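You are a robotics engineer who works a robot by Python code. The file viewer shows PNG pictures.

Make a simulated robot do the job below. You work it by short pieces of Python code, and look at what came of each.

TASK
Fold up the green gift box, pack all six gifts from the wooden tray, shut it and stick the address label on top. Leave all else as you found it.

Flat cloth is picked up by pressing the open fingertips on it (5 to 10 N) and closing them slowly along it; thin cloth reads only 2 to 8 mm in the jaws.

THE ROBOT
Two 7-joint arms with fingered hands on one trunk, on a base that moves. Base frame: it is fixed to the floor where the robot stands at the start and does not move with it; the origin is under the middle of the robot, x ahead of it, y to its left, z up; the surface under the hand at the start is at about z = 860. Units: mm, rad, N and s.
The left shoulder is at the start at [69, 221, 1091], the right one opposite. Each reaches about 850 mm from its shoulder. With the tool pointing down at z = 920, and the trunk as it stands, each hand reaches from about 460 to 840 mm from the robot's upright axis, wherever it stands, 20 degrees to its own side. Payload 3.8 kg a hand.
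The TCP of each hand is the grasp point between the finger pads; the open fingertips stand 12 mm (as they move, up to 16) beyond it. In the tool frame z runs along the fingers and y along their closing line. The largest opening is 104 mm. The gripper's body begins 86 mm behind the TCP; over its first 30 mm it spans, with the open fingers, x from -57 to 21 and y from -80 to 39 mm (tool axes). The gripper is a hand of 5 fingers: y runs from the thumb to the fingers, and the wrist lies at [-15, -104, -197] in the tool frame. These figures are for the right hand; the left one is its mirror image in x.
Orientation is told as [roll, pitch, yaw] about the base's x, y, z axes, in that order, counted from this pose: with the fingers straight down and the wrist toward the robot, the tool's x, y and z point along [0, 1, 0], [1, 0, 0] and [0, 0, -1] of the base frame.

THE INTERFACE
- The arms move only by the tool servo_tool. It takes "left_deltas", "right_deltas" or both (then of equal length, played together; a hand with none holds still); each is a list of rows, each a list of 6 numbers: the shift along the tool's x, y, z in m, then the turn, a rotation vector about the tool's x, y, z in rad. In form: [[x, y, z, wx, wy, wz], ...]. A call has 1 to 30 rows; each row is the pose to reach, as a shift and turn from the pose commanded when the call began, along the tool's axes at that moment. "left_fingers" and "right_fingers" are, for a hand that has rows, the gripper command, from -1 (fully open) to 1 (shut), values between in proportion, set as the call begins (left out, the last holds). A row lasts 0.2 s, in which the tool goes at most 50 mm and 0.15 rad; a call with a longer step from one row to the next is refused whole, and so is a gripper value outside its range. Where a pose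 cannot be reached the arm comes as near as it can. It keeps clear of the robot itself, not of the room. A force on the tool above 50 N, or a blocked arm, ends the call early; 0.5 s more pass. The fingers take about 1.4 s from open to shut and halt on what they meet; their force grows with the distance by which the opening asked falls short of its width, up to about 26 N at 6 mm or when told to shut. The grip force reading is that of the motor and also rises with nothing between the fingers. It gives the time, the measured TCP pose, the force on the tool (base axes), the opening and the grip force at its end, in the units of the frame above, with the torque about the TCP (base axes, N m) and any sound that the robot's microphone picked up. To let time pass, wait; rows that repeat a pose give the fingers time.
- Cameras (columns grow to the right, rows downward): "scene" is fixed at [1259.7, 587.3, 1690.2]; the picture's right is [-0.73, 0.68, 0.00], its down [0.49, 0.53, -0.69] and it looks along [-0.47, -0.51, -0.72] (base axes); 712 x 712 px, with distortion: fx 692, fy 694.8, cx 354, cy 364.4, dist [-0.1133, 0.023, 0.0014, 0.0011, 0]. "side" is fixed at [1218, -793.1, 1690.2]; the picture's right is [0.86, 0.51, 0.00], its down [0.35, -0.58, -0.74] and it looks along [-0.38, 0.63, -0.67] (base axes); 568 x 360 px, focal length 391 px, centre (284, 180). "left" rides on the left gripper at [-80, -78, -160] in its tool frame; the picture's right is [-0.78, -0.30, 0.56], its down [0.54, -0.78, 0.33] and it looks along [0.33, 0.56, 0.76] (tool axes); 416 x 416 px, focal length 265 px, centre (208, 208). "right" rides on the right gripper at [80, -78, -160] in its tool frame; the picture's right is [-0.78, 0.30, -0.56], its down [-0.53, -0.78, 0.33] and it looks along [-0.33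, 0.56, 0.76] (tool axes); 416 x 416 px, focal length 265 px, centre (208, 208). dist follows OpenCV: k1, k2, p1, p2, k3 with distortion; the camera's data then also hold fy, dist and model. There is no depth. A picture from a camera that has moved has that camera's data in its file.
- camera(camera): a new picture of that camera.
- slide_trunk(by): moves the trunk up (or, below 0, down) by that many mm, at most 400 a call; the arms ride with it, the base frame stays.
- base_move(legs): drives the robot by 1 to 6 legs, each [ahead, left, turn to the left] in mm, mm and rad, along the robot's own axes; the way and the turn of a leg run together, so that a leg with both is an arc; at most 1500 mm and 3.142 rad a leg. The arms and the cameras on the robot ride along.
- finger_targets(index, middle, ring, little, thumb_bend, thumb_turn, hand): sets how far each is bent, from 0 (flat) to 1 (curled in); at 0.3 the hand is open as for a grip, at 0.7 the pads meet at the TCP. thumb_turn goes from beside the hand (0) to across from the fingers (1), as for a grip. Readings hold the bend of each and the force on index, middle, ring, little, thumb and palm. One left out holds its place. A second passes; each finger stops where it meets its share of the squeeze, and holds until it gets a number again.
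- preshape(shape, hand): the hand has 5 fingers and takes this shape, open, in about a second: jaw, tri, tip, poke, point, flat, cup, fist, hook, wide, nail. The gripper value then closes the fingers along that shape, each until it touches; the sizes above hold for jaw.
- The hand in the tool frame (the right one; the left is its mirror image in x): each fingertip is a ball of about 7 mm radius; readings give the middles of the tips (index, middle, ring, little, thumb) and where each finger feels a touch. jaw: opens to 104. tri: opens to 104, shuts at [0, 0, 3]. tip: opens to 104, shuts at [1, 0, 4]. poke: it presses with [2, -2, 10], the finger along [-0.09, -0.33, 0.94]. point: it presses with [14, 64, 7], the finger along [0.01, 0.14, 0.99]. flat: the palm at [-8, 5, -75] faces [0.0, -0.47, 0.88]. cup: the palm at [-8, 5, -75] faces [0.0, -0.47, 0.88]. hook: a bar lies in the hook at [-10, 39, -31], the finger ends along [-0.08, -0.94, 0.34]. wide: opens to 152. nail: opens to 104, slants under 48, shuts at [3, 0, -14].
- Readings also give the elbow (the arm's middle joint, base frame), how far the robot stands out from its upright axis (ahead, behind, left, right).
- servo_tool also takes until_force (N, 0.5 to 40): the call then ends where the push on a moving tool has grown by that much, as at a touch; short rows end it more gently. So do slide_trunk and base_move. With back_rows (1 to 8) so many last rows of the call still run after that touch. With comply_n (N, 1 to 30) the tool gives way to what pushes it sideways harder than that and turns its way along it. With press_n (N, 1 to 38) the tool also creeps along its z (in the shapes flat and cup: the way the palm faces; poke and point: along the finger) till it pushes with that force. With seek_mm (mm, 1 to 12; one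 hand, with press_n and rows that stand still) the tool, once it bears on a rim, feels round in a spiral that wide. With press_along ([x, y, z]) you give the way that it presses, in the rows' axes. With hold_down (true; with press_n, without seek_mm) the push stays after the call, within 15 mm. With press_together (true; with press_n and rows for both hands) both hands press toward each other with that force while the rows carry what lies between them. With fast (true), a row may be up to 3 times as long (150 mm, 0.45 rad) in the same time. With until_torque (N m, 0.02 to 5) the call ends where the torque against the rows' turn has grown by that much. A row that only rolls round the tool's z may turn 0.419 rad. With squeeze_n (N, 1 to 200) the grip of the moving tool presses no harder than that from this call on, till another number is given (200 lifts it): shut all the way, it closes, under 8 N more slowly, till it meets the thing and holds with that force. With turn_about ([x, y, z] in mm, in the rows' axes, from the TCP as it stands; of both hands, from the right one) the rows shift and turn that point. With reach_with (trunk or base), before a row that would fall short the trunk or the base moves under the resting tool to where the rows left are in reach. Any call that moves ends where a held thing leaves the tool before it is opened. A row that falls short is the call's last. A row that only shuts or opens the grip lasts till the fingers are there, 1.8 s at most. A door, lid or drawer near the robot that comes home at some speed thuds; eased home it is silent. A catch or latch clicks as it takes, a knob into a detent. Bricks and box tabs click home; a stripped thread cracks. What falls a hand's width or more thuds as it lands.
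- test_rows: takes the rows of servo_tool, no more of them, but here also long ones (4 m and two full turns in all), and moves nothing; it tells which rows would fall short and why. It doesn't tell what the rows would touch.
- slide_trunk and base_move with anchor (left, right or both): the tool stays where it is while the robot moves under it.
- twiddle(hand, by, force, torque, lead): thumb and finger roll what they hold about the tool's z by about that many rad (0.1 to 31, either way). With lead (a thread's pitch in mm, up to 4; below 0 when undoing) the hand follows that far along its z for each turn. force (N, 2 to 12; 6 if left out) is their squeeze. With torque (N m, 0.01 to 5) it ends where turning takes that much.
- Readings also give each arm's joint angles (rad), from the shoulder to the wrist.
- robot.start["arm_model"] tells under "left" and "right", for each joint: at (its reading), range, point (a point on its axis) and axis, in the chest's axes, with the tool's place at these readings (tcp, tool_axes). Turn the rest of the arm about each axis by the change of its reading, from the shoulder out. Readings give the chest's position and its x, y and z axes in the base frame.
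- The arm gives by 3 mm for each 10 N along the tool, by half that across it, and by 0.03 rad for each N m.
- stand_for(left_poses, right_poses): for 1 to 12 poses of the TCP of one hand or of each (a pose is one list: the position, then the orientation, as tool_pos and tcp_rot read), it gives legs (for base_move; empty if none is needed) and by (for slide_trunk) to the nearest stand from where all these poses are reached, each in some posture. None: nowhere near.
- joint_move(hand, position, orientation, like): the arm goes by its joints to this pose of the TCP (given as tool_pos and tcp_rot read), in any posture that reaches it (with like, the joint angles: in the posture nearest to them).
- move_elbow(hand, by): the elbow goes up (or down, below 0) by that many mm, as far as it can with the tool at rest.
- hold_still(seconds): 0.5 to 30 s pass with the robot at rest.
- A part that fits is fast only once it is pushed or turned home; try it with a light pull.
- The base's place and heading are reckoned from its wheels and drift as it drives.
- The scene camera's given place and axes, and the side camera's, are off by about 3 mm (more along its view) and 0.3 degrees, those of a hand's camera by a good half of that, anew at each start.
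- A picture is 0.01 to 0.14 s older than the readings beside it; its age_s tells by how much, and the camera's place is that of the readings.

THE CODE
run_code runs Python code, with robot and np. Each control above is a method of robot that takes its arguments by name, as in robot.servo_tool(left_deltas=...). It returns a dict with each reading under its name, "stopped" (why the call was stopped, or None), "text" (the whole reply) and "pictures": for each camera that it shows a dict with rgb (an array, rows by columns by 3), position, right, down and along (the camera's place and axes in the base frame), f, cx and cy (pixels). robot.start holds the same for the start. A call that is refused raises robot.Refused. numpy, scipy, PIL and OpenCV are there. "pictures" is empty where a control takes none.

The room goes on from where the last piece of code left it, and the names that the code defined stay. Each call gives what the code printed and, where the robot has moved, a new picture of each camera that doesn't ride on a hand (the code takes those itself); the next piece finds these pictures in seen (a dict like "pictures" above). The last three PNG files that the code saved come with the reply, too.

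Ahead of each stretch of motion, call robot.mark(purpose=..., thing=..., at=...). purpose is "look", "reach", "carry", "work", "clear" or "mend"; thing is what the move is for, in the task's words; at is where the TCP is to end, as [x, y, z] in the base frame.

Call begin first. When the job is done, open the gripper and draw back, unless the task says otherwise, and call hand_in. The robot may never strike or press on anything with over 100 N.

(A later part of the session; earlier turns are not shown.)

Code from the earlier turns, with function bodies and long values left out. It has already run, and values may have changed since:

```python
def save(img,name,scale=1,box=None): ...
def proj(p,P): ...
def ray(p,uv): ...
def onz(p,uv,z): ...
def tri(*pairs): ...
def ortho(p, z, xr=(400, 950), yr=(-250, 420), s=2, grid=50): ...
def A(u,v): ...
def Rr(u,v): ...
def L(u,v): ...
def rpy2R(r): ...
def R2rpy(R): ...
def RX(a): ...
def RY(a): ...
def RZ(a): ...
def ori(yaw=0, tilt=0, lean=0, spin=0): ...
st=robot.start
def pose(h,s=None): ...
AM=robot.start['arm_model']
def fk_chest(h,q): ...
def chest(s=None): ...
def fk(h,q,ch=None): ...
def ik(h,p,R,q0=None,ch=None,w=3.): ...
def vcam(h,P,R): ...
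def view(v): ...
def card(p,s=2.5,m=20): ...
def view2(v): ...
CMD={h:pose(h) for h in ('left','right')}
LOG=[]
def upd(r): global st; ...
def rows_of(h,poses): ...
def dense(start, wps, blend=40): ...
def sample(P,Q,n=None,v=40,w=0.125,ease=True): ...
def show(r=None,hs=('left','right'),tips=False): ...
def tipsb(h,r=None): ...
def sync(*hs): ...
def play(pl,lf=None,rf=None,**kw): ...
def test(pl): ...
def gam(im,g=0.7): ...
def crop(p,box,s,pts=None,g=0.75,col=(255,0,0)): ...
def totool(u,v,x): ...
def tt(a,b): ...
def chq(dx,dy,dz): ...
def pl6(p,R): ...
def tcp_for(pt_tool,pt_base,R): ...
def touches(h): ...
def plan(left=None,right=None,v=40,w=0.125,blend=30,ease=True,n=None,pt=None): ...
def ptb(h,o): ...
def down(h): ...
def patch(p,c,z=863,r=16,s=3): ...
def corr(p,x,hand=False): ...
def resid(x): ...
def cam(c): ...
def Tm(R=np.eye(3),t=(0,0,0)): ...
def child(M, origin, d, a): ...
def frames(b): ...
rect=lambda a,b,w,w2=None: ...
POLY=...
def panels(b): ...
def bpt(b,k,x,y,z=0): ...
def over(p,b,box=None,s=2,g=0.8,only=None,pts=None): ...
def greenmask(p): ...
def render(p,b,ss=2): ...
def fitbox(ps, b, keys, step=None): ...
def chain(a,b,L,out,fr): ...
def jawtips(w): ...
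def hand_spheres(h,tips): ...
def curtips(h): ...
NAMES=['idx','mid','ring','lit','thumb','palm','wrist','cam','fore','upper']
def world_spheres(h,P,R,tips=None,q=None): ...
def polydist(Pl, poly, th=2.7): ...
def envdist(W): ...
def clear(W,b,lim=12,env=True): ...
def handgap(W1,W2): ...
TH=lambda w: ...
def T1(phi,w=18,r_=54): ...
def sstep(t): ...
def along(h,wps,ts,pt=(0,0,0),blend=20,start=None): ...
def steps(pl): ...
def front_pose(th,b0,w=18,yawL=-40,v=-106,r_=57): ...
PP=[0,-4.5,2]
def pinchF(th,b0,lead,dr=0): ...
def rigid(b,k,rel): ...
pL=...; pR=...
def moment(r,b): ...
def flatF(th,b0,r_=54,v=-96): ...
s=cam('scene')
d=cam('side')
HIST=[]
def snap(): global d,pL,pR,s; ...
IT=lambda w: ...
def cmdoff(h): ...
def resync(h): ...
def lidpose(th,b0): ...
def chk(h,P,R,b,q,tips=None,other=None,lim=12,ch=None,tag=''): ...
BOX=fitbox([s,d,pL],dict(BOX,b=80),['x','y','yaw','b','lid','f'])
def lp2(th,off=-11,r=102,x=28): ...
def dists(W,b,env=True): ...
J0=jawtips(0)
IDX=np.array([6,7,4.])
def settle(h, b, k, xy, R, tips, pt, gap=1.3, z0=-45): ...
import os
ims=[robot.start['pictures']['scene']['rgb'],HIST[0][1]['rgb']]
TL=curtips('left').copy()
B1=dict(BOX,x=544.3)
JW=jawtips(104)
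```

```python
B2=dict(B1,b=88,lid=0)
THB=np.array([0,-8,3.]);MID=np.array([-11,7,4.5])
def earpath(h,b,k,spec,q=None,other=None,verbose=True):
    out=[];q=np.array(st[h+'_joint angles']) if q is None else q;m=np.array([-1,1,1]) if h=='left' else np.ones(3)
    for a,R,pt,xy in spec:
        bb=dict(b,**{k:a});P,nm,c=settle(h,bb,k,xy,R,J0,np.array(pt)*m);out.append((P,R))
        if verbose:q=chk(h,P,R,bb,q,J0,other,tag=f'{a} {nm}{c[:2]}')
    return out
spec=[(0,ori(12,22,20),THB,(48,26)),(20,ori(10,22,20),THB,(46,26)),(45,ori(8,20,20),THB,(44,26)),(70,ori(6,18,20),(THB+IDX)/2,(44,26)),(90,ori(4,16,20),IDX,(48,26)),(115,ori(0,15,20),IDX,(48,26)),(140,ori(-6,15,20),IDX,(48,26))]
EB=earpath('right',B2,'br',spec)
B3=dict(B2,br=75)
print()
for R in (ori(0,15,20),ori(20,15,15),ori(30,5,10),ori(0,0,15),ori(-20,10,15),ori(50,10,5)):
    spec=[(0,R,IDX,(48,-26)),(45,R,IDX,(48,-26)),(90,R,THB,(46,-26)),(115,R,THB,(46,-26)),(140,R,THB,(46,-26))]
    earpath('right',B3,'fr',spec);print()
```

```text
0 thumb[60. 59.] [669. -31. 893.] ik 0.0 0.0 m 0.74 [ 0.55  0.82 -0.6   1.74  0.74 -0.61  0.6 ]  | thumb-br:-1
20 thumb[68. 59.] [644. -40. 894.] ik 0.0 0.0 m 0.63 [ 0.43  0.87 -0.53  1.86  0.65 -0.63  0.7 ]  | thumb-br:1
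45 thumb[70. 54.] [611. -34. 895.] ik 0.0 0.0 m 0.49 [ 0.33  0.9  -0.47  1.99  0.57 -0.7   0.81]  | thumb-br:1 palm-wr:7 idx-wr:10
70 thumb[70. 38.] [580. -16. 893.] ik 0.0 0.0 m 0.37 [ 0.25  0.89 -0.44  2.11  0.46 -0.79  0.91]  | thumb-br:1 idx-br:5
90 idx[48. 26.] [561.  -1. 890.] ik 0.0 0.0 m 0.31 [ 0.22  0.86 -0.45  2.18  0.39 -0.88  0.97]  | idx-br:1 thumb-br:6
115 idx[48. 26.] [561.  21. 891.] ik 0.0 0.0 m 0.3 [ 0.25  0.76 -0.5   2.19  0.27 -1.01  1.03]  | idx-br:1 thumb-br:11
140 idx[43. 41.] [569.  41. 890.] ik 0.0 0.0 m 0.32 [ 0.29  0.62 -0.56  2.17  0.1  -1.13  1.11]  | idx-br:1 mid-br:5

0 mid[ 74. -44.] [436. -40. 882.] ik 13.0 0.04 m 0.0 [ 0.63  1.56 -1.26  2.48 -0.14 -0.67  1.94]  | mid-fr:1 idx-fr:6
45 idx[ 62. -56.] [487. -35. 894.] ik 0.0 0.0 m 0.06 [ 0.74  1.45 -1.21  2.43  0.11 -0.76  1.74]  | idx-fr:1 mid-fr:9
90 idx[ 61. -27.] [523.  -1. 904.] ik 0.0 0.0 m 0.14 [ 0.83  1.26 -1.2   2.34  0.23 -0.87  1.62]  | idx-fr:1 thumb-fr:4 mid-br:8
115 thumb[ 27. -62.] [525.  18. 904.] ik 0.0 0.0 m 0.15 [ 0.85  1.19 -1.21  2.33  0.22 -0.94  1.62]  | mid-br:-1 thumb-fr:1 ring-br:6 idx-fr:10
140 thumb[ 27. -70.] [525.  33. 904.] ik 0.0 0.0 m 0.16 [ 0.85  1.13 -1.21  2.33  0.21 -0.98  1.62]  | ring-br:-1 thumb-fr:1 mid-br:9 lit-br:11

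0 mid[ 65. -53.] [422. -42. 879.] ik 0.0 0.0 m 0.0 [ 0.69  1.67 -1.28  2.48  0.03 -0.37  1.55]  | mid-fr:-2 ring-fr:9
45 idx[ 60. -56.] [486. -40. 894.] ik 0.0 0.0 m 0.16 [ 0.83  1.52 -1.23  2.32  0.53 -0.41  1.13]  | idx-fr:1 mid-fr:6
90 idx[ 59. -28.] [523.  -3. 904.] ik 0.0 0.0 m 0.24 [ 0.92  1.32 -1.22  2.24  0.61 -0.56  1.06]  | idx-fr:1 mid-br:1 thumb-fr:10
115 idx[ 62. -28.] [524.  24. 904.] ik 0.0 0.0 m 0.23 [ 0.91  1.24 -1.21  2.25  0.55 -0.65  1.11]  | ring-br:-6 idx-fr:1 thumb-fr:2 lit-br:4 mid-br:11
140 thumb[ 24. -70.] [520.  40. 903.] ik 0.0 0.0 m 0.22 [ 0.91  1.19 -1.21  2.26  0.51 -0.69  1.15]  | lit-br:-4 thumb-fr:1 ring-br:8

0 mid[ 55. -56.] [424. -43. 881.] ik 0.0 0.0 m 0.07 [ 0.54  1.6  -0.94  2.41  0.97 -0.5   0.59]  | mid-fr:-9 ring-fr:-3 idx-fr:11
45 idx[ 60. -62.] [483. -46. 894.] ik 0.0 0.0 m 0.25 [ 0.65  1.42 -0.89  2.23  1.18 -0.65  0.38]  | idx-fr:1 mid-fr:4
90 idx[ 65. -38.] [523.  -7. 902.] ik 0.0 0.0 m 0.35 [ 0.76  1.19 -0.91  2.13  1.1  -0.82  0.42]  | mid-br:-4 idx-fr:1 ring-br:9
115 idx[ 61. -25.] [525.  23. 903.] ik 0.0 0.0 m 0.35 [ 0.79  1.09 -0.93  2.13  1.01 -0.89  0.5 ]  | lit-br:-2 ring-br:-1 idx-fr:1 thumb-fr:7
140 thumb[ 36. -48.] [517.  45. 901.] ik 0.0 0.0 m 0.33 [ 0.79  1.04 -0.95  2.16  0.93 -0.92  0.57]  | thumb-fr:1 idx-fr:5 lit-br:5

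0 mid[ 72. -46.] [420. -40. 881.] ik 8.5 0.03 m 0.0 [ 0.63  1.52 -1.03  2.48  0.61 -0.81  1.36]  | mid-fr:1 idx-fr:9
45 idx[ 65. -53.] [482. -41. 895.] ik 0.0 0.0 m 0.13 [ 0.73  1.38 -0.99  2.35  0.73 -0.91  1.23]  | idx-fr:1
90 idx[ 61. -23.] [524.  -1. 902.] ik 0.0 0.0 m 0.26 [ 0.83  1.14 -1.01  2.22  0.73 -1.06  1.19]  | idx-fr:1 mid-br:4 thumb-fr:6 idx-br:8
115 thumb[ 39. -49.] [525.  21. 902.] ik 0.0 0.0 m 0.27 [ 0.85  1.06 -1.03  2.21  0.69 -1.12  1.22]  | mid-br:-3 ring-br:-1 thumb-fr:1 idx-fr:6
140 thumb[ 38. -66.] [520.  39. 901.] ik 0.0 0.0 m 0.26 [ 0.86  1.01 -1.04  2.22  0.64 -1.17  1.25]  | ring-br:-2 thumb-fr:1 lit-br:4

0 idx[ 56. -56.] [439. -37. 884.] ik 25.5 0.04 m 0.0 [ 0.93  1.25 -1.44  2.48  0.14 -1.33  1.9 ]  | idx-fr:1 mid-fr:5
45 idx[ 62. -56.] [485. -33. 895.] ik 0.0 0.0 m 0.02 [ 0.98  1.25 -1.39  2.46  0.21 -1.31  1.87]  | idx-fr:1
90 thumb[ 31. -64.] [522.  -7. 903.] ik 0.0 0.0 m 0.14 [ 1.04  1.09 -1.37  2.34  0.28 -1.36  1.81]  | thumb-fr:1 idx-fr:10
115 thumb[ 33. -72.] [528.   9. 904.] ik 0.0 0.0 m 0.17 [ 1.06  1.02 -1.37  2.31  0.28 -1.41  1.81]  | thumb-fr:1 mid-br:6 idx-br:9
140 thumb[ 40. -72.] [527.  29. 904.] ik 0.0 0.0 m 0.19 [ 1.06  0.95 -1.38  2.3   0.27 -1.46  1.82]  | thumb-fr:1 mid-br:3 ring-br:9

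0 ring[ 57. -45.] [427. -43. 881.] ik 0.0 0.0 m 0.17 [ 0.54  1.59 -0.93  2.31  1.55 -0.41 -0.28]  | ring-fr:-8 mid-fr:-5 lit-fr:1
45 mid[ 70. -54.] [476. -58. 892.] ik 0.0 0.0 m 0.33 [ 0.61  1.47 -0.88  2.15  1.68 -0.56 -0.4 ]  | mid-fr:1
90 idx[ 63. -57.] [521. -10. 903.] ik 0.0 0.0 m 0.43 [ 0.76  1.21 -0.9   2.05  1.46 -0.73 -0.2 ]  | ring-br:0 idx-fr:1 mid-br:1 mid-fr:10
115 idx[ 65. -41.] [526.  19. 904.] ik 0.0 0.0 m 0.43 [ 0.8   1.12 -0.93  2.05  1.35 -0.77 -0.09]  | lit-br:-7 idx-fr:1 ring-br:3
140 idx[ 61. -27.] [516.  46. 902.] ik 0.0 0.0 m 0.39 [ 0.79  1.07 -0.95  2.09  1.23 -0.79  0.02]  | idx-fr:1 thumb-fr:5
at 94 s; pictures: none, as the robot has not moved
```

```python
def tipR(h,w,i): 
    t=jawtips(w)[i].copy()
    if h=='left':t[0]*=-1
    return t
def mir(h,yaw,tilt,lean,b): 
    sg=1 if h=='right' else -1
    return ori(sg*yaw+b['yaw'],tilt,sg*lean)
def sidekeys(h): return ('orr','sr','ir','or','ir') if h=='right' else ('ol','sl','il','ol','il')
def liftpose(h,b,phi,w=104):
    ko,ks,ki,po,pi_=sidekeys(h);sg=1 if h=='right' else -1
    X=[0,20,45,70,90];I=lambda v:np.interp(phi,X,v)
    R=mir(h,I([8,14,35,60,78]),I([58,55,48,42,38]),I([0,8,10,5,0]),b);bb=dict(b,**{ko:phi})
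    u=I([-59,-50,-38,-20,-8])*sg;rho=I([30,32,36,40,42])
    P,nm,c=settle(h,bb,pi_,(rho,u),R,jawtips(w),tipR(h,w,0),z0=-40)
    return bb,P,R,nm,c
B4=dict(B3,fr=75);q=np.array([0.8,1.1,-0.95,2.1,0.9,-0.9,0.5])
print(bpt(B4,'ir',30,-59,0))
for phi in (0,10,20,32,45,58,70,80,90):
    bb,P,R,nm,c=liftpose('right',B4,phi)
    if phi>60:bb.update(br=90,fr=90)
    q=chk('right',P,R,bb,q,JW,tag=f'{phi} {nm}{c[:2]}')
def sidept(h,b,n,z,u=0):
    sg=1 if h=='right' else -1
    return bpt(b,'base',u,-sg*(139.5-n),z)
def rollpose(h,b,tn,tz,tilt,w,yaw=85,u=-6):
    R=mir(h,yaw,tilt,0,b);return tcp_for(tipR(h,w,4),sidept(h,b,tn,tz,u),R),R
def psi_of(h,b,P,R,w):
    ko,ks,ki,po,pi_=sidekeys(h);W=world_spheres(h,P,R,jawtips(w))
    for psi in range(186,-1,-2):
        bb=dict(b,**{ko:90,ks:psi/2,ki:psi/2});Pl=(np.c_[W[:,:3],np.ones(len(W))]@np.linalg.inv(frames(bb)[pi_]).T)[:,:3];dd=polydist(Pl,POLY[pi_])-W[:,3];dd[W[:,4]==4]=99
        if dd.min()<1.3:break
    i=dd.argmin();return bb,psi,NAMES[int(W[i,4])],Pl[i].round(0)
B5=dict(B4,br=90,fr=90)
for tn,tz,tl,w in ((-75,60,40,70),(-50,76,42,45),(-30,74,40,45),(-16,66,36,45),(-11,55,30,45),(-11,48,14,45),(-11,44,-2,45),(-11,34,0,25),(-11,28,0,10)):
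    P,R=rollpose('right',B5,tn,tz,tl,w);bb,psi,nm,c=psi_of('right',B5,P,R,w)
    q=chk('right',P,R,bb,q,jawtips(w),tag=f'psi {psi} {nm}{c[:2]}')
```

```text
[488.32 -94.2  863.22]
0 mid[ 48. -66.] [ 455. -105.  789.] ik 0.0 0.0 m 0.47 [ 0.19  1.2  -1.3   1.88 -1.61 -1.21  2.5 ]  | mid-table:0 mid-ir:1 ring-table:1 ring-ir:2 idx-table:3 lit-ir:9
10 mid[ 54. -68.] [ 458. -108.  810.] ik 0.0 0.0 m 0.37 [ 0.21  1.29 -1.29  1.95 -1.6  -1.14  2.6 ]  | mid-table:-5 ring-table:-5 idx-table:-1 mid-ir:1 ring-ir:7 lit-table:8 idx-ir:12
20 mid[ 63. -70.] [ 461. -106.  832.] ik 0.0 0.0 m 0.28 [ 0.24  1.38 -1.27  2.03 -1.59 -1.07  2.7 ]  | mid-ir:1 idx-ir:9 mid-table:9 ring-table:11
32 mid[ 76. -65.] [ 467. -107.  862.] ik 0.0 0.0 m 0.04 [ 0.29  1.53 -1.23  2.08 -1.73 -0.88  2.93]  | mid-ir:1 idx-ir:5
45 idx[ 46. -50.] [474. -98. 894.] ik 7.8 0.09 m 0.0 [-0.73  1.94 -0.24  2.16 -1.57 -1.    2.97]  | idx-ir:1 mid-ir:3
58 idx[ 38. -29.] [490. -91. 916.] ik 18.2 0.21 m 0.0 [-0.69  2.16 -0.25  2.17 -1.57 -1.02  2.97]  | idx-ir:1 mid-ir:6
70 idx[ 40. -20.] [506. -78. 933.] ik 26.9 0.31 m 0.0 [-0.74  2.42 -0.24  2.13 -1.57 -1.15  2.97]  | idx-ir:1 mid-ir:6
80 idx[ 41. -14.] [520. -64. 942.] ik 31.4 0.36 m 0.0 [-0.76  2.54 -0.23  2.08 -1.62 -1.19  2.97]  | idx-ir:1 mid-ir:7
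90 idx[42. -8.] [535. -46. 949.] ik 34.7 0.41 m 0.0 [-0.76  2.54 -0.15  2.02 -1.72 -1.12  2.97]  | idx-ir:1 mid-ir:4 ring-ir:9
psi 2 mid[54. 10.] [543. -31. 953.] ik 39.4 0.47 m 0.0 [-0.81  2.54 -0.09  1.96 -1.8  -1.16  2.97]  | mid-ir:0 idx-ir:1 ring-ir:5
psi 10 mid[54.  9.] [542. -16. 962.] ik 39.2 0.46 m 0.0 [-0.81  2.54 -0.06  1.98 -1.78 -1.16  2.97]  | mid-ir:1 idx-ir:2 ring-ir:6
psi 38 idx[37. -8.] [542.   5. 959.] ik 37.1 0.45 m 0.0 [-0.8   2.54 -0.    2.02 -1.74 -1.05  2.97]  | idx-ir:0 mid-ir:1 ring-ir:6
psi 66 idx[38. -8.] [542.  20. 949.] ik 34.6 0.43 m 0.0 [-0.79  2.54  0.06  2.05 -1.7  -0.91  2.97]  | idx-ir:0 mid-ir:1 ring-ir:6 thumb-or:6 thumb-sr:9
psi 92 mid[37. 10.] [542.  27. 936.] ik 32.4 0.41 m 0.0 [-0.78  2.54  0.12  2.07 -1.67 -0.74  2.97]  | mid-ir:0 idx-ir:1 thumb-or:1 ring-ir:5 thumb-fr:8 thumb-br:10
psi 120 mid[43. 10.] [542.  31. 921.] ik 28.8 0.37 m 0.0 [-0.76  2.49  0.33  2.1  -1.57 -0.21  2.97]  | mid-ir:0 idx-ir:1 thumb-or:1 ring-ir:3 thumb-fr:7 thumb-br:10
psi 138 mid[54. 10.] [543.  33. 909.] ik 0.0 0.0 m 0.05 [-1.07  2.4   0.81  1.71 -0.69  0.68  2.02]  | mid-ir:0 thumb-or:1 idx-ir:2 ring-ir:3 thumb-fr:6 thumb-sr:9 thumb-br:10
psi 162 mid[45.  8.] [542.  23. 900.] ik 0.0 0.0 m 0.01 [-1.11  2.35  0.83  1.71 -0.67  0.69  1.95]  | mid-ir:0 ring-ir:1 thumb-or:1 idx-ir:2 thumb-fr:5 lit-ir:6 thumb-br:9
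psi 184 lit[28. 38.] [541.  15. 894.] ik 0.0 0.0 m 0.0 [-1.12  2.34  0.82  1.7  -0.67  0.69  1.93]  | lit-ir:1 ring-ir:1 thumb-or:1 mid-ir:2 idx-ir:3 lit-br:4 mid-br:4 ring-br:4 thumb-fr:4
at 94 s; pictures: none, as the robot has not moved
```

```python
def widetips(w):
    if w<=104:return jawtips(w)
    t=jawtips(104);f=(w-104)/48
    t[:4,1]+=24*f;t[:4,2]-=15*f;t[4,1]-=24*f;t[4,2]-=14*f;return t
def liftpose(h,b,phi,prm,tips):
    ko,ks,ki,po,pi_=sidekeys(h);sg=1 if h=='right' else -1
    X=[0,20,45,70,90];I=lambda v:np.interp(phi,X,v)
    R=mir(h,I(prm['yaw']),I(prm['tilt']),I(prm['lean']),b);bb=dict(b,**{ko:phi})
    u=I(prm['u'])*sg;rho=I(prm['rho']);pt=tips[prm.get('f',1)]*[sg,1,1]
    P,nm,c=settle(h,bb,pi_,(rho,u),R,tips,pt,z0=-40)
    return bb,P,R,nm,c
EF=earpath('right',B3,'fr',[(0,ori(22,14,16),IDX,(46,-26)),(45,ori(22,14,15),IDX,(46,-26)),(90,ori(22,12,14),THB,(42,-26)),(140,ori(22,10,12),THB,(44,-26))],verbose=False)
roll=[rollpose('right',B5,tn,tz,tl,w,yaw=80) for tn,tz,tl,w in ((-30,74,38,45),(-11,55,30,45),(-11,44,-2,45),(-11,28,0,10))]
V={'jaw8':(dict(yaw=[8,14,35,60,78],tilt=[55,52,46,40,38],lean=[0,8,10,5,0],u=[-60,-52,-38,-15,0],rho=[35,35,38,40,42]),JW),
'jaw30':(dict(yaw=[30,35,50,68,78],tilt=[48,46,42,40,38],lean=[0,-5,-8,-4,0],u=[-64,-52,-30,-10,0],rho=[35,35,38,40,42]),JW),
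'wide25':(dict(yaw=[25,32,50,68,78],tilt=[30,30,30,30,30],lean=[0,-5,-8,-4,0],u=[-64,-52,-30,-10,0],rho=[35,35,38,40,42]),widetips(152))}
for nm_,(prm,tips) in V.items():
    L_=[liftpose('right',B4,phi,prm,tips) for phi in (0,20,45,70,90)]
    seq=[EB[0],EB[2],EB[4],EB[6],(EB[4][0]+[0,-50,10],EB[4][1]),(EF[0][0]+[20,-50,10],EF[0][1])]+EF+[(EF[1][0]+[-10,-30,0],EF[1][1]),(L_[0][1]+[-20,0,0],L_[0][2])]+[(l[1],l[2]) for l in L_]+roll
    r=robot.test_rows(right_deltas=rows_of('right',seq));print(nm_,len(seq),r['text'][:700]);
    q=np.array([0.83,1.52,-1.23,2.32,0.53,-0.41,1.13])
    for l in L_[::-1]: q=chk('right',l[1],l[2],l[0],q if l is not L_[-1] else np.array([0.5,1.3,-.9,1.9,1.5,-.8,-.3]),tips,tag=f'{l[3]}{l[4][:2]}')
```

```text
jaw8 21 every row is in reach
right fingertips at the last pose, as now bent (base frame): [[536.0, 8.0, 906.0], [551.0, 7.0, 907.0], [565.0, 3.0, 912.0], [585.0, 23.0, 905.0], [429.0, -11.0, 986.0]]
idx[ 42. -17.] [526. -46. 949.] ik 0.0 0.0 m 0.62 [ 0.34  0.95 -0.26  1.68  2.22 -1.18 -1.35]  | idx-ir:1 mid-ir:4 ring-ir:10
idx[ 39. -30.] [496. -79. 933.] ik 0.0 0.0 m 0.48 [-0.21  1.07  0.09  1.91  2.35 -0.84 -1.34]  | idx-ir:1 mid-ir:6
idx[ 41. -60.] [463. -96. 892.] ik 0.0 0.0 m 0.36 [-0.64  0.71  0.32  2.13  2.27 -0.5  -1.42]  | idx-ir:1 mid-ir:2
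mid[ 48. -67.] [453. -96. 832.] ik 0.0 0.0 m 0.39 [-0.65  0.15  0.24  2.09  2.22 -0.43 -1.85]  | mid-ir:1 mid-table:7 idx-ir:8 ring-table:8 ring-ir:10 idx-table:11
mid[ 36. -69.] [449. -94. 791.] ik 0.0 0.0 m 0.25 [-0.59 -0.12  0.28  1.95  2.24 -0.58 -2.21]  | mid-ir:1 ring-ir:3 mid-table:4 ring-table:5 lit-ir:6 idx-table:7
jaw30 21 every row is in reach
right fingertips at the last pose, as now bent (base frame): [[536.0, 8.0, 906.0], [551.0, 7.0, 907.0], [565.0, 3.0, 912.0], [585.0, 23.0, 905.0], [429.0, -11.0, 986.0]]
idx[ 42. -17.] [526. -46. 949.] ik 0.0 0.0 m 0.62 [ 0.34  0.95 -0.26  1.68  2.22 -1.18 -1.35]  | idx-ir:1 mid-ir:4 ring-ir:10
idx[ 37. -26.] [511. -83. 933.] ik 0.0 0.0 m 0.61 [-0.01  0.95  0.03  1.8   2.23 -1.05 -1.45]  | idx-ir:1 mid-ir:2 ring-ir:11
mid[ 75. -52.] [ 483. -119.  889.] ik 0.0 0.0 m 0.52 [-0.42  0.73  0.33  1.96  2.12 -0.84 -1.56]  | mid-ir:1 idx-ir:11 ring-ir:12
mid[ 53. -71.] [ 455. -123.  831.] ik 0.0 0.0 m 0.51 [-0.56  0.45  0.34  1.97  2.11 -0.72 -1.74]  | mid-ir:1 ring-ir:3 mid-table:4 idx-table:9 ring-table:9
ring[ 55. -66.] [ 441. -112.  793.] ik 0.0 0.0 m 0.56 [-0.56  0.3   0.31  1.9   2.15 -0.73 -1.84]  | ring-ir:1 lit-ir:2 ring-table:2 mid-ir:3 lit-table:6 mid-table:8
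wide25 21 every row is in reach
right fingertips at the last pose, as now bent (base frame): [[536.0, 8.0, 906.0], [551.0, 7.0, 907.0], [565.0, 3.0, 912.0], [585.0, 23.0, 905.0], [429.0, -11.0, 986.0]]
idx[ 42. -17.] [523. -63. 932.] ik 0.0 0.0 m 0.66 [ 0.4   1.04 -0.35  1.69  2.17 -1.16 -1.32]  | idx-ir:1 mid-ir:4 ring-ir:9
idx[ 37. -26.] [ 506. -101.  917.] ik 0.0 0.0 m 0.58 [-0.02  1.16 -0.06  1.83  2.25 -0.94 -1.42]  | idx-ir:1 mid-ir:4 ring-ir:11
mid[ 67. -48.] [ 472. -134.  876.] ik 0.0 0.0 m 0.44 [-0.56  0.93  0.37  2.04  2.01 -0.7  -1.37]  | mid-ir:1 idx-ir:8 ring-ir:11
mid[ 52. -72.] [ 436. -134.  820.] ik 0.0 0.0 m 0.33 [-0.78  0.77  0.33  2.15  1.82 -0.36 -1.26]  | mid-ir:1 mid-table:4 ring-ir:4 idx-table:9 lit-ir:10 ring-table:10
lit[ 67. -59.] [ 419. -118.  781.] ik 0.0 0.0 m 0.35 [-0.78  0.68  0.2   2.12  1.79 -0.25 -1.25]  | lit-ir:1 ring-table:2 lit-table:3 ring-ir:4 mid-ir:5 mid-table:8
at 94 s; pictures: scene, side
```

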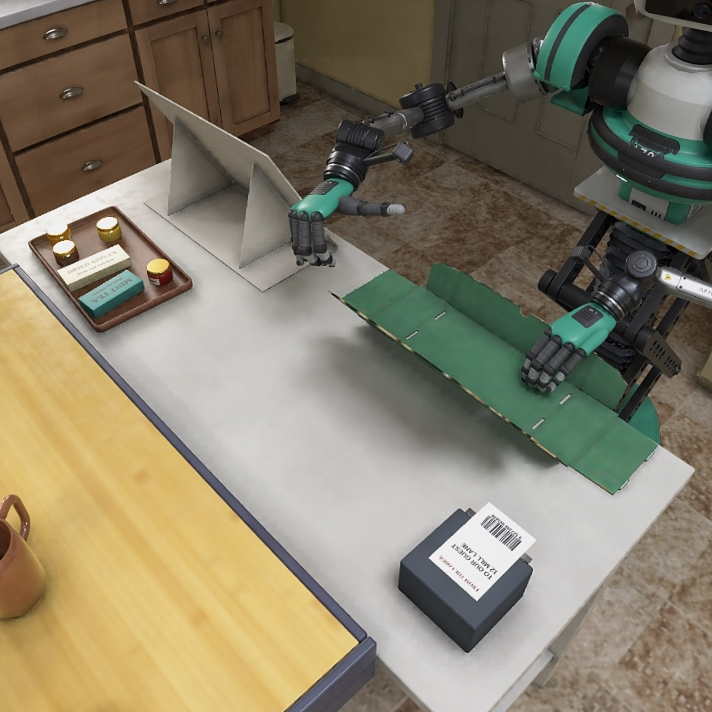

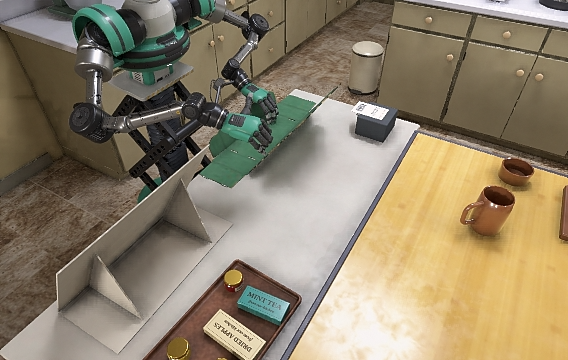

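```python
Rl=ori(0.7,16,0);pti=TL[0]*[-1,1,1]
t0=CMD['left'][0]+CMD['left'][1]@pti;print(t0.round(1))
wl=[(np.r_[t0[:2],877],CMD['left'][1]),(np.array([535,200,877.]),ori(-5,17,0)),(np.array([512,142,876.]),Rl),(np.array([503,137,875.]),Rl),(np.array([480,137,875.]),Rl)]
pl=plan(left=wl,right=[(np.array([715,-95,1000.]),ori(12,24,20)),(np.array([690,-98,935.]),ori(12,22,20))],v=20,w=0.08,blend=10,pt={'left':pti});steps(pl);print(len(pl['left']))
q=np.array(st['left_joint angles'])
for P,R in pl['left'][::2]+pl['left'][-1:]: q=chk('left',P,R,BOX,q,TL,lim=6)
test(pl)
```

```text
[545.3 220.2 859.2]
left max step 18.8 0.048
right max step 14.9 0.008
9
 [509. 231. 859.] ik 0.0 0.0 m 0.21 [ 0.82  0.89 -1.37  2.27 -0.1  -1.24  1.38]  | idx-base:-2 mid-base:-2 palm-front:-1 idx-table:1 mid-table:1 ring-base:3 palm-fl:5 ring-table:5
 [496. 205. 870.] ik 0.0 0.0 m 0.21 [ 0.83  0.77 -1.35  2.28 -0.04 -1.42  1.37]  | 
 [483. 170. 870.] ik 0.0 0.0 m 0.25 [ 0.83  0.61 -1.38  2.23 -0.09 -1.58  1.4 ]  | palm-front:3 lit-front:6
 [461. 143. 869.] ik 0.0 0.0 m 0.27 [ 0.81  0.49 -1.42  2.21 -0.14 -1.71  1.43]  | lit-front:-7 idx-front:-4 ring-front:0 mid-front:3 idx-base:5 mid-base:5
 [442. 142. 869.] ik 0.0 0.0 m 0.23 [ 0.79  0.48 -1.45  2.25 -0.18 -1.75  1.44]  | lit-front:-8 ring-front:-8 idx-front:-7 mid-front:-4
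 [442. 142. 869.] ik 0.0 0.0 m 0.23 [ 0.79  0.48 -1.45  2.25 -0.18 -1.75  1.44]  | lit-front:-8 ring-front:-8 idx-front:-7 mid-front:-4
9 rows: every row is in reach
left fingertips at the last pose, as now bent (base frame): [[480.0, 137.0, 877.0], [480.0, 154.0, 877.0], [479.0, 171.0, 881.0], [478.0, 185.0, 893.0], [405.0, 142.0, 859.0]]
right fingertips at the last pose, as now bent (base frame): [[677.0, -97.0, 944.0], [682.0, -111.0, 940.0], [681.0, -127.0, 939.0], [708.0, -138.0, 935.0], [600.0, -37.0, 1036.0]]
at 94 s; pictures: scene, side
```

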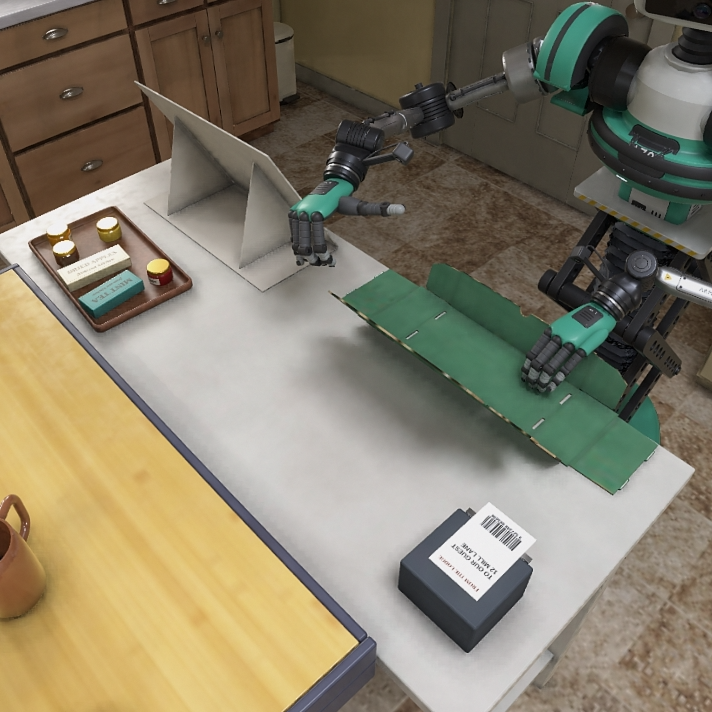

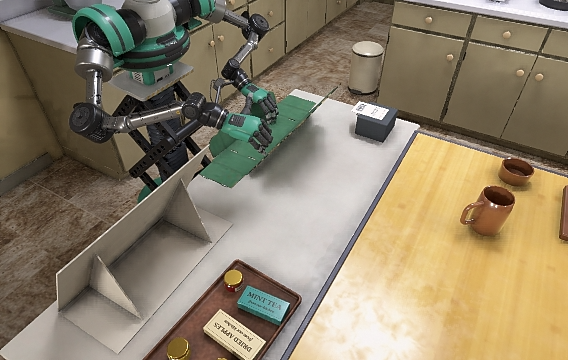

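```python
Rl=ori(-1,12,0)
wl=[(np.r_[t0[:2],879],CMD['left'][1]),(np.array([535,200,878.]),ori(-5,15,0)),(np.array([512,145,876.]),Rl),(np.array([503,141,875.]),Rl),(np.array([480,141,875.]),Rl)]
pl=plan(left=wl,right=[(np.array([715,-95,1000.]),ori(12,24,20)),(np.array([690,-98,935.]),ori(12,22,20))],v=16,w=0.08,blend=8,pt={'left':pti});steps(pl);print(len(pl['left']))
robot.mark(purpose='work',thing='gift box blank (draw it over the table edge)',at=pl['left'][-1][0].round().tolist())
r=play(pl,rf=0.95);show(tips=True);touches('left')
snap();B=fitbox([s,d,pL,pR],dict(B1),['x','y','yaw','b','f'])
save(over(s,B,(150,60,660,500),2),'a.png');save(over(d,B,(150,20,480,300),3),'b.png');save(np.hstack([over(pL,B,None,2),over(pR,B,None,2)]),'c.png')
```

```text
left max step 14.7 0.058
right max step 11.7 0.006
11
t 97.9 stopped None | sound []
  left pos [442.3, 146.8, 873.3] rot [-0.001, -0.177, -0.022] F [0.3, 0.0, 0.8] w 63.6 ff [0.1, 0.2, 0.0, 0.0, 0.1, 0.1] q [ 0.84  0.51 -1.4   2.27  0.01 -1.74  1.42] elb [297. 491. 994.]
    bend [0.45, 0.46, 0.46, 0.46, 0.45, 1.0] tips(base) [[481.2, 140.3, 875.1], [481.2, 156.9, 875.3], [481.2, 173.9, 880.0], [480.8, 188.3, 893.2], [403.8, 147.6, 862.7]]
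  right pos [689.7, -98.9, 935.9] rot [0.374, -0.365, 0.069] F [0.0, 0.1, -0.5] w 5.4 ff [0.0, 0.0, 0.0, 0.1, 0.1, 0.1] q [ 0.65  0.96 -0.59  1.66  1.08 -0.6   0.39] elb [ 227. -302. 1051.]
    bend [0.7, 0.69, 0.69, 0.45, 0.66, 1.0] tips(base) [[694.6, -91.8, 937.7], [700.3, -107.0, 931.5], [703.8, -123.4, 929.7], [732.7, -140.7, 946.0], [681.5, -97.8, 931.1]]
touch raw [None, [9.1, 39.6, 11.5], None, None, None]
  finger 1 base [483.5 155.  868.9] from tip (tool) [-1.9  1.2  6.7] d 7.1
{'x': 545.1, 'y': 151.7, 'yaw': 0.4, 'b': 52.8, 'f': 76.5} 6287
at 98 s; pictures: scene, side, a.png, b.png, c.png
```

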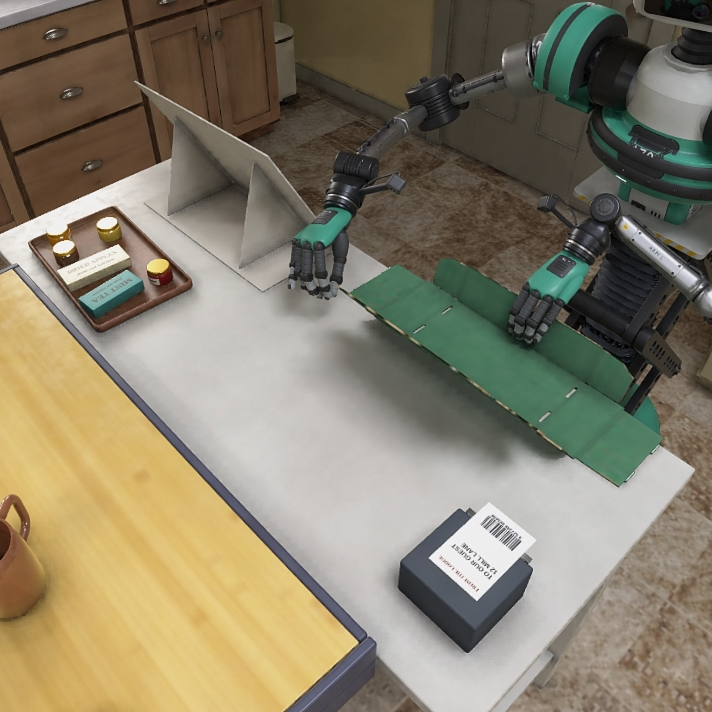

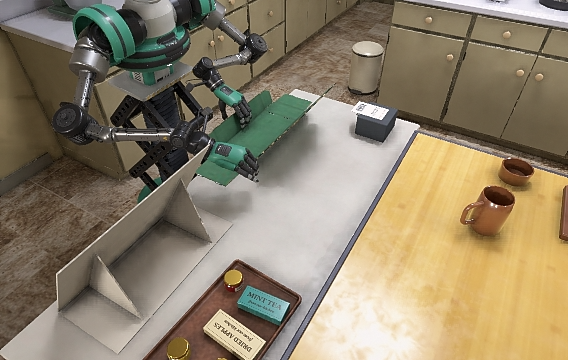

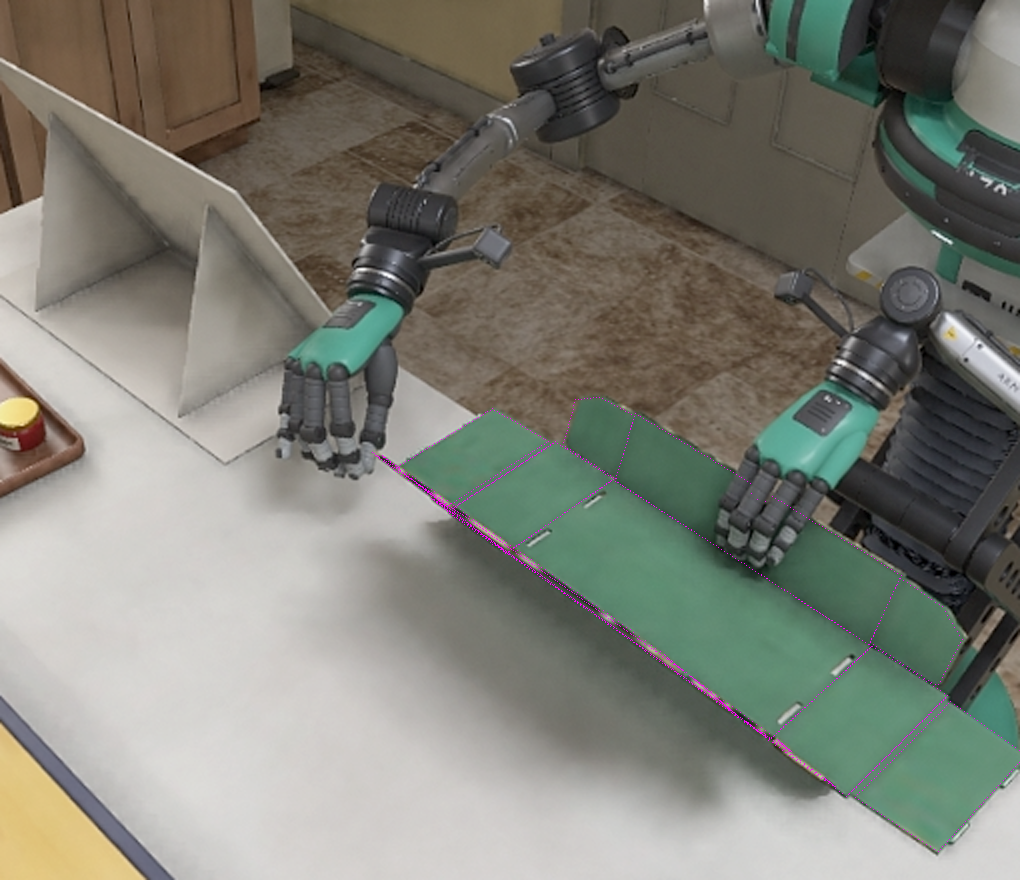

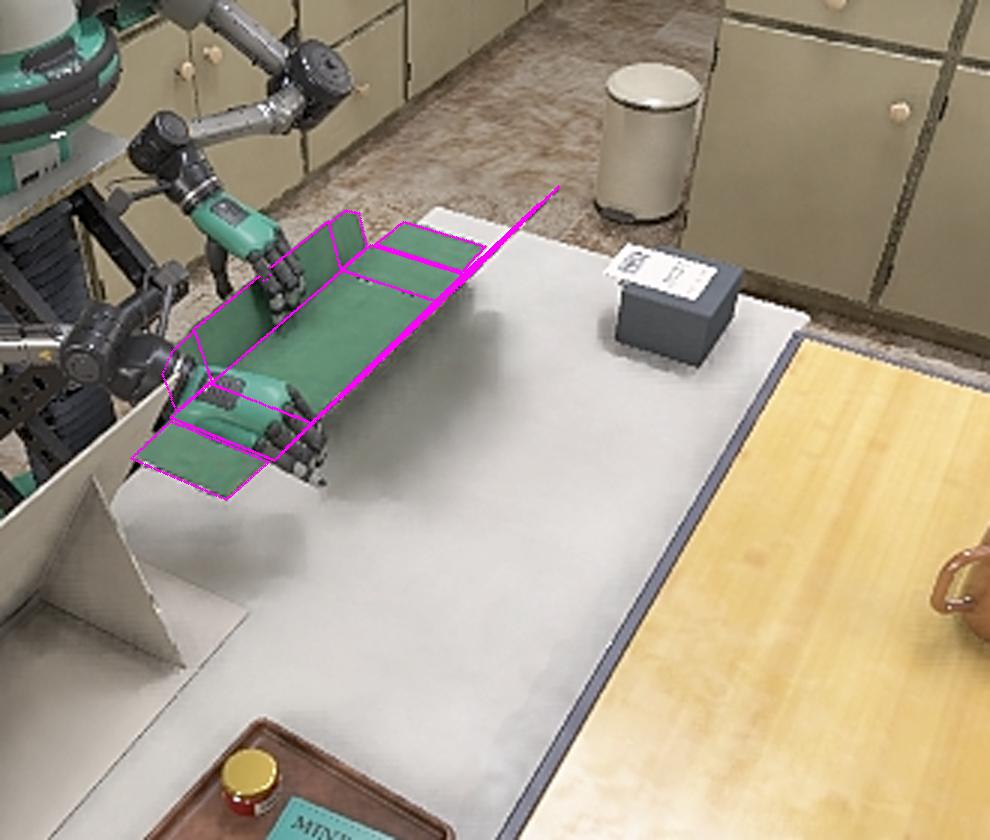

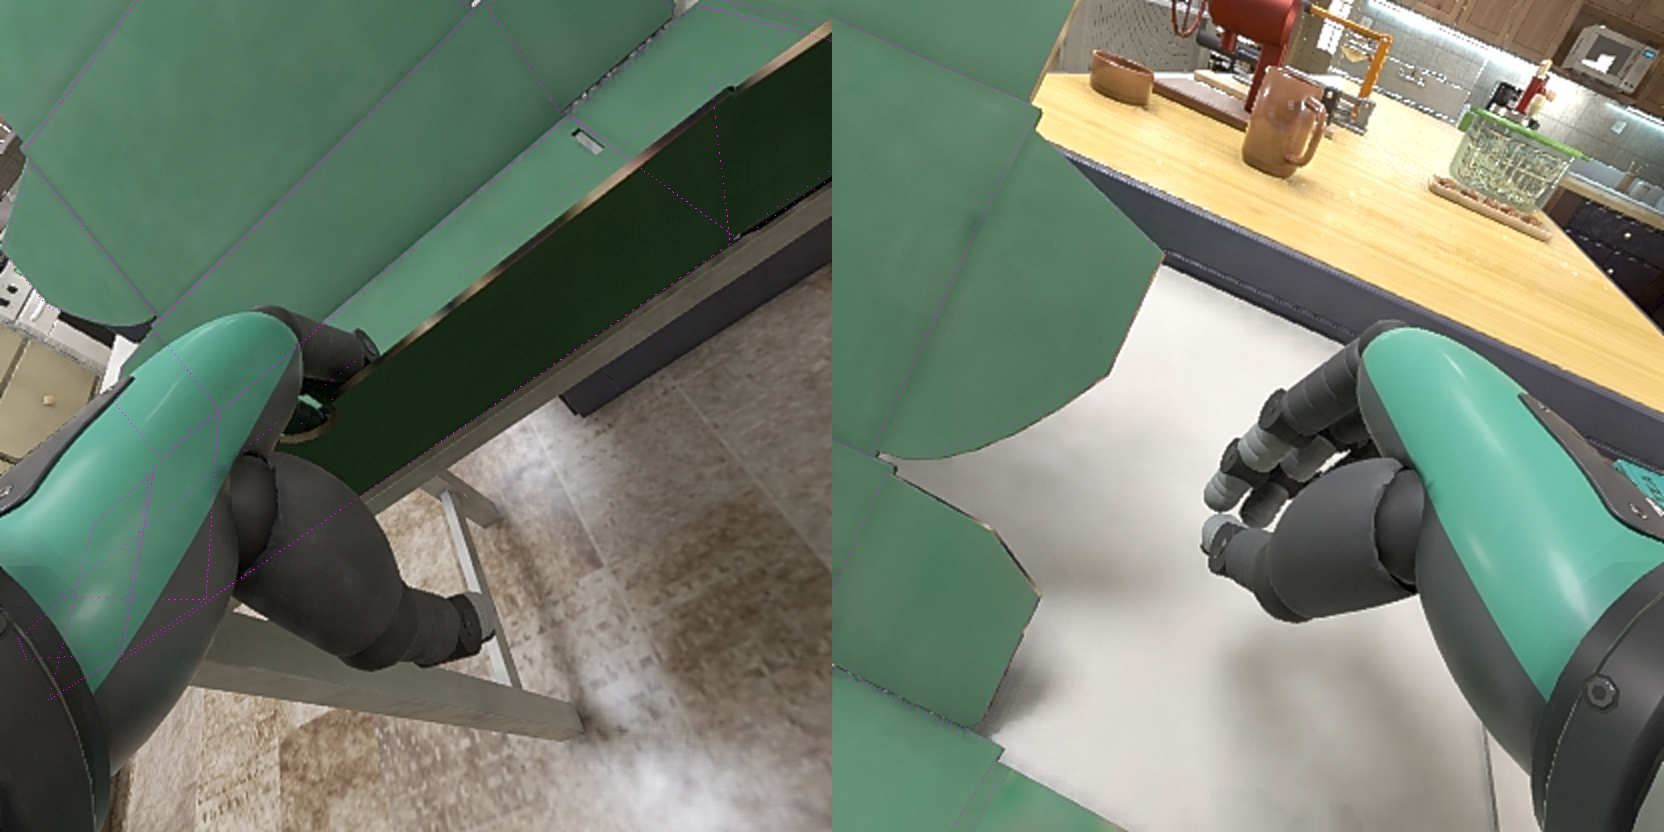

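```python
BOX=dict(B);print(curtips('right').round(1));print([k for k in st.keys()]);print(st['text'][-900:])
Rt=ori(0.4,11,-18)
wl=[(np.array([452,150,900.]),ori(-1,14,-2)),(np.array([470,153,955.]),ori(0,18,-6)),(np.array([600,160,1065.]),ori(0,16,-14)),(np.array([715,162,1104.]),Rt),(np.array([742,162,1092.]),Rt),(np.array([741,162,1056.]),Rt),(np.array([700,161,1076.]),Rt),(np.array([660,160,1092.]),Rt),(np.array([628,159,1100.]),Rt)]
pl=plan(left=wl,v=34,w=0.1,blend=14);steps(pl)
def lid_for(h,P,R,tips,b):
    W=world_spheres(h,P,R,tips)
    for bb in np.arange(b['b'],100,.5):
        c=dict(b,b=bb);Pl=(np.c_[W[:,:3],np.ones(len(W))]@np.linalg.inv(frames(c)['tuck']).T)[:,:3];dd=polydist(Pl,POLY['tuck'])-W[:,3]
        beh=(W[:,4]<4)&(Pl[:,0]<66)&(Pl[:,2]>0)
        if dd.min()>1 and not beh.any():break
    T=(np.c_[(tips*[-1 if h=='left' else 1,1,1])@R.T+P,np.ones(5)]@np.linalg.inv(frames(c)['tuck']).T)[:,:3]
    return c,(65-T[:,0]).round()
q=np.array(st['left_joint angles'])
for i,(P,R) in enumerate(pl['left']):
    c,dep=lid_for('left',P,R,JW,BOX) if i>=len(pl['left'])-8 else (BOX,'')
    q=chk('left',P,R,c,q,JW,lim=8,tag=f"{i} b={c['b']} {dep}")
```

```text
[[  6.2   5.7   2.7]
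 [-11.    7.8   3.9]
 [-27.4   9.4   0.2]
 [-43.3  41.  -11.8]
 [  1.   -9.3   2.1]]
['stopped', 'text', 't', 'left_tool_pos', 'left_tcp_rot', 'left_ft_force', 'left_ft_torque', 'left_grip_width', 'left_grip_force', 'left_shape', 'left_bend', 'left_finger forces', 'left_fingertips', 'left_joint angles', 'left_elbow', 'right_tool_pos', 'right_tcp_rot', 'right_ft_force', 'right_ft_torque', 'right_grip_width', 'right_grip_force', 'right_shape', 'right_bend', 'right_finger forces', 'right_fingertips', 'right_joint angles', 'right_elbow', 'trunk travel left (down, up)', 'robot x, y, heading', 'stands out', 'chest position', 'chest axes', 'pictures', 'arm_model', "right joints allow a turn about the tool's z of", 'left_mean force', 'right_mean force', "left joints allow a turn about the tool's z of", 'right_still pressing with', 'right_touch', 'left_touch']
[689.7, -98.9, 935.9]
right_tcp_rot: [0.374, -0.365, 0.069]
right_ft_force: [0.0, 0.1, -0.5]
right_ft_torque: [-0.02, 0.0, -0.02]
right_grip_width: 5.4
right_grip_force: 10.3
right_shape: jaw
right_bend: [0.7, 0.69, 0.69, 0.45, 0.66, 1.0]
right_finger forces: [0.0, 0.0, 0.0, 0.1, 0.1, 0.1]
right_fingertips: [[6.2, 5.7, 2.7], [-11.0, 7.8, 3.9], [-27.4, 9.4, 0.2], [-43.3, 41.0, -11.8], [1.0, -9.3, 2.1]]
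right_joint angles: [0.654, 0.962, -0.592, 1.663, 1.08, -0.597, 0.387]
right_elbow: [226.6, -302.0, 1051.2]
left joints allow a turn about the tool's z of: [4.712, -0.349]
right joints allow a turn about the tool's z of: [3.142, -0.175]
trunk travel left (down, up): [-264.0, 192.0]
robot x, y, heading: [73.3, 150.9, -0.005]
stands out: [673.0, 374.0, 400.0, 528.0]
chest position: [67.8, 152.5, 1192.3]
chest axes: [[0.9952, -0.0033, -0.0982], [0.0033, 1.0, 0.0001], [0.0982, -0.0004, 0.9952]]
left max step 32.0 0.056
0 b=52.8  [447. 149. 885.] ik 0.0 0.0 m 0.19 [ 0.85  0.52 -1.41  2.29 -0.03 -1.73  1.43]  | 
1 b=52.8  [456. 151. 911.] ik 0.0 0.0 m 0.16 [ 0.88  0.54 -1.36  2.33 -0.01 -1.74  1.42]  | 
2 b=52.8  [465. 152. 941.] ik 0.0 0.0 m 0.12 [ 0.91  0.54 -1.31  2.36  0.01 -1.75  1.42]  | 
3 b=52.8  [484. 154. 967.] ik 0.0 0.0 m 0.13 [ 0.94  0.55 -1.23  2.36  0.08 -1.74  1.4 ]  | 
4 b=52.8  [508. 155. 987.] ik 0.0 0.0 m 0.17 [ 0.98  0.55 -1.15  2.31  0.17 -1.7   1.37]  | 
5 b=52.8  [ 533.  156. 1008.] ik 0.0 0.0 m 0.23 [ 1.01  0.54 -1.08  2.26  0.25 -1.66  1.33]  | 
6 b=52.8  [ 557.  158. 1029.] ik 0.0 0.0 m 0.29 [ 1.05  0.52 -1.02  2.19  0.32 -1.62  1.29]  | 
7 b=52.8  [ 582.  159. 1049.] ik 0.0 0.0 m 0.37 [ 1.09  0.51 -0.97  2.11  0.39 -1.59  1.25]  | 
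8 b=52.8  [ 608.  160. 1067.] ik 0.0 0.0 m 0.43 [ 1.14  0.48 -0.93  2.02  0.45 -1.55  1.21]  | 
9 b=52.8  [ 638.  161. 1078.] ik 0.0 0.0 m 0.48 [ 1.18  0.44 -0.9   1.89  0.5  -1.5   1.15]  | 
10 b=52.8  [ 669.  161. 1088.] ik 0.0 0.0 m 0.53 [ 1.23  0.4  -0.87  1.75  0.55 -1.45  1.09]  | 
11 b=52.8 [-13.  -8.  -8. -18.  76.] [ 699.  162. 1099.] ik 0.0 0.0 m 0.57 [ 1.28  0.35 -0.85  1.59  0.59 -1.4   1.02]  | 
12 b=52.8 [-30. -25. -25. -35.  58.] [ 730.  162. 1097.] ik 0.0 0.0 m 0.64 [ 1.32  0.3  -0.85  1.43  0.62 -1.33  0.96]  | 
13 b=52.8 [-15. -11. -10. -20.  73.] [ 741.  162. 1070.] ik 0.0 0.0 m 0.67 [ 1.29  0.29 -0.87  1.39  0.59 -1.27  0.95]  | 
14 b=58.8 [ 3.  8.  8. -2. 82.] [ 718.  161. 1067.] ik 0.0 0.0 m 0.66 [ 1.24  0.34 -0.87  1.51  0.58 -1.31  1.  ]  | idx-tuck:2 lit-tuck:2
15 b=66.3 [ 9. 14. 14.  3. 76.] [ 689.  161. 1080.] ik 0.0 0.0 m 0.58 [ 1.23  0.37 -0.86  1.64  0.58 -1.4   1.05]  | lit-tuck:1 idx-tuck:2
16 b=73.3 [12. 17. 18.  5. 66.] [ 659.  160. 1092.] ik 0.0 0.0 m 0.5 [ 1.22  0.4  -0.85  1.77  0.59 -1.48  1.1 ]  | lit-tuck:2 idx-tuck:3
17 b=78.3 [14. 20. 20.  7. 59.] [ 637.  159. 1098.] ik 0.0 0.0 m 0.45 [ 1.21  0.42 -0.84  1.85  0.59 -1.53  1.13]  | lit-tuck:3 idx-tuck:4
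18 b=79.8 [14. 20. 21.  8. 57.] [ 628.  159. 1100.] ik 0.0 0.0 m 0.42 [ 1.21  0.43 -0.84  1.89  0.6  -1.55  1.15]  | lit-tuck:1 idx-tuck:2
at 98 s; pictures: none, as the robot has not moved
```

```python
wl=[(np.array([452,150,900.]),ori(-1,14,-2)),(np.array([470,153,955.]),ori(0,18,-6)),(np.array([600,160,1065.]),ori(0,16,-14)),(np.array([712,160,1104.]),Rt),(np.array([742,160,1090.]),Rt),(np.array([741,160,1040.]),Rt),(np.array([712,159,1050.]),Rt)]
pl=plan(left=wl,v=36,w=0.1,blend=12);steps(pl)
robot.mark(purpose='reach',thing='lid of the gift box',at=pl['left'][-1][0].round().tolist())
r=play(pl,lf=-1);show(hs=('left',));touches('left')
snap();B=fitbox([s,d,pR],dict(BOX,b=62),['b','x','yaw'])
if 57<B['b']<70 and r['stopped'] is None:
    Bt=dict(BOX,b=88);Pt=tcp_for(PP,bpt(Bt,'tuck',35,3,-1.35),Rt);print(Pt)
    pl=plan(left=[(np.array([668,157,1080.]),Rt),(Pt,Rt)],n=8,blend=15);steps(pl)
    robot.mark(purpose='work',thing='lid of the gift box (hold it upright)',at=Pt.round().tolist())
    r=play(pl,lf=1,squeeze_n=26);show(tips=True);touches('left')
    snap();B=fitbox([s,d,pR],dict(BOX,b=88),['x','y','yaw','b','lid','tuck'])
save(over(s,B,(150,60,660,500),2),'a.png');save(over(d,B,(150,20,480,300),3),'b.png');save(np.hstack([over(pL,B,None,2),over(pR,B,None,2)]),'c.png')
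```

```text
left max step 33.6 0.059
t 101.6 stopped None | sound []
  left pos [717.2, 158.7, 1043.2] rot [-0.318, -0.148, 0.065] F [0.1, 0.4, 0.4] w 98.0 ff [0.0, 0.1, 0.1, 0.5, 0.0, 0.1] q [ 1.21  0.33 -0.88  1.49  0.58 -1.3   1.  ] elb [ 375.  444. 1081.]
touch raw [None, None, None, [45.6, 35.9, -42.2], None]
  finger 3 base [ 745.2  217.1 1074. ] from tip (tool) [  2.2 -22.9 -22.1] d 31.9
{'b': 51.1, 'x': 524.0, 'yaw': 0.3} 10231
at 102 s; pictures: scene, side, a.png, b.png, c.png
```

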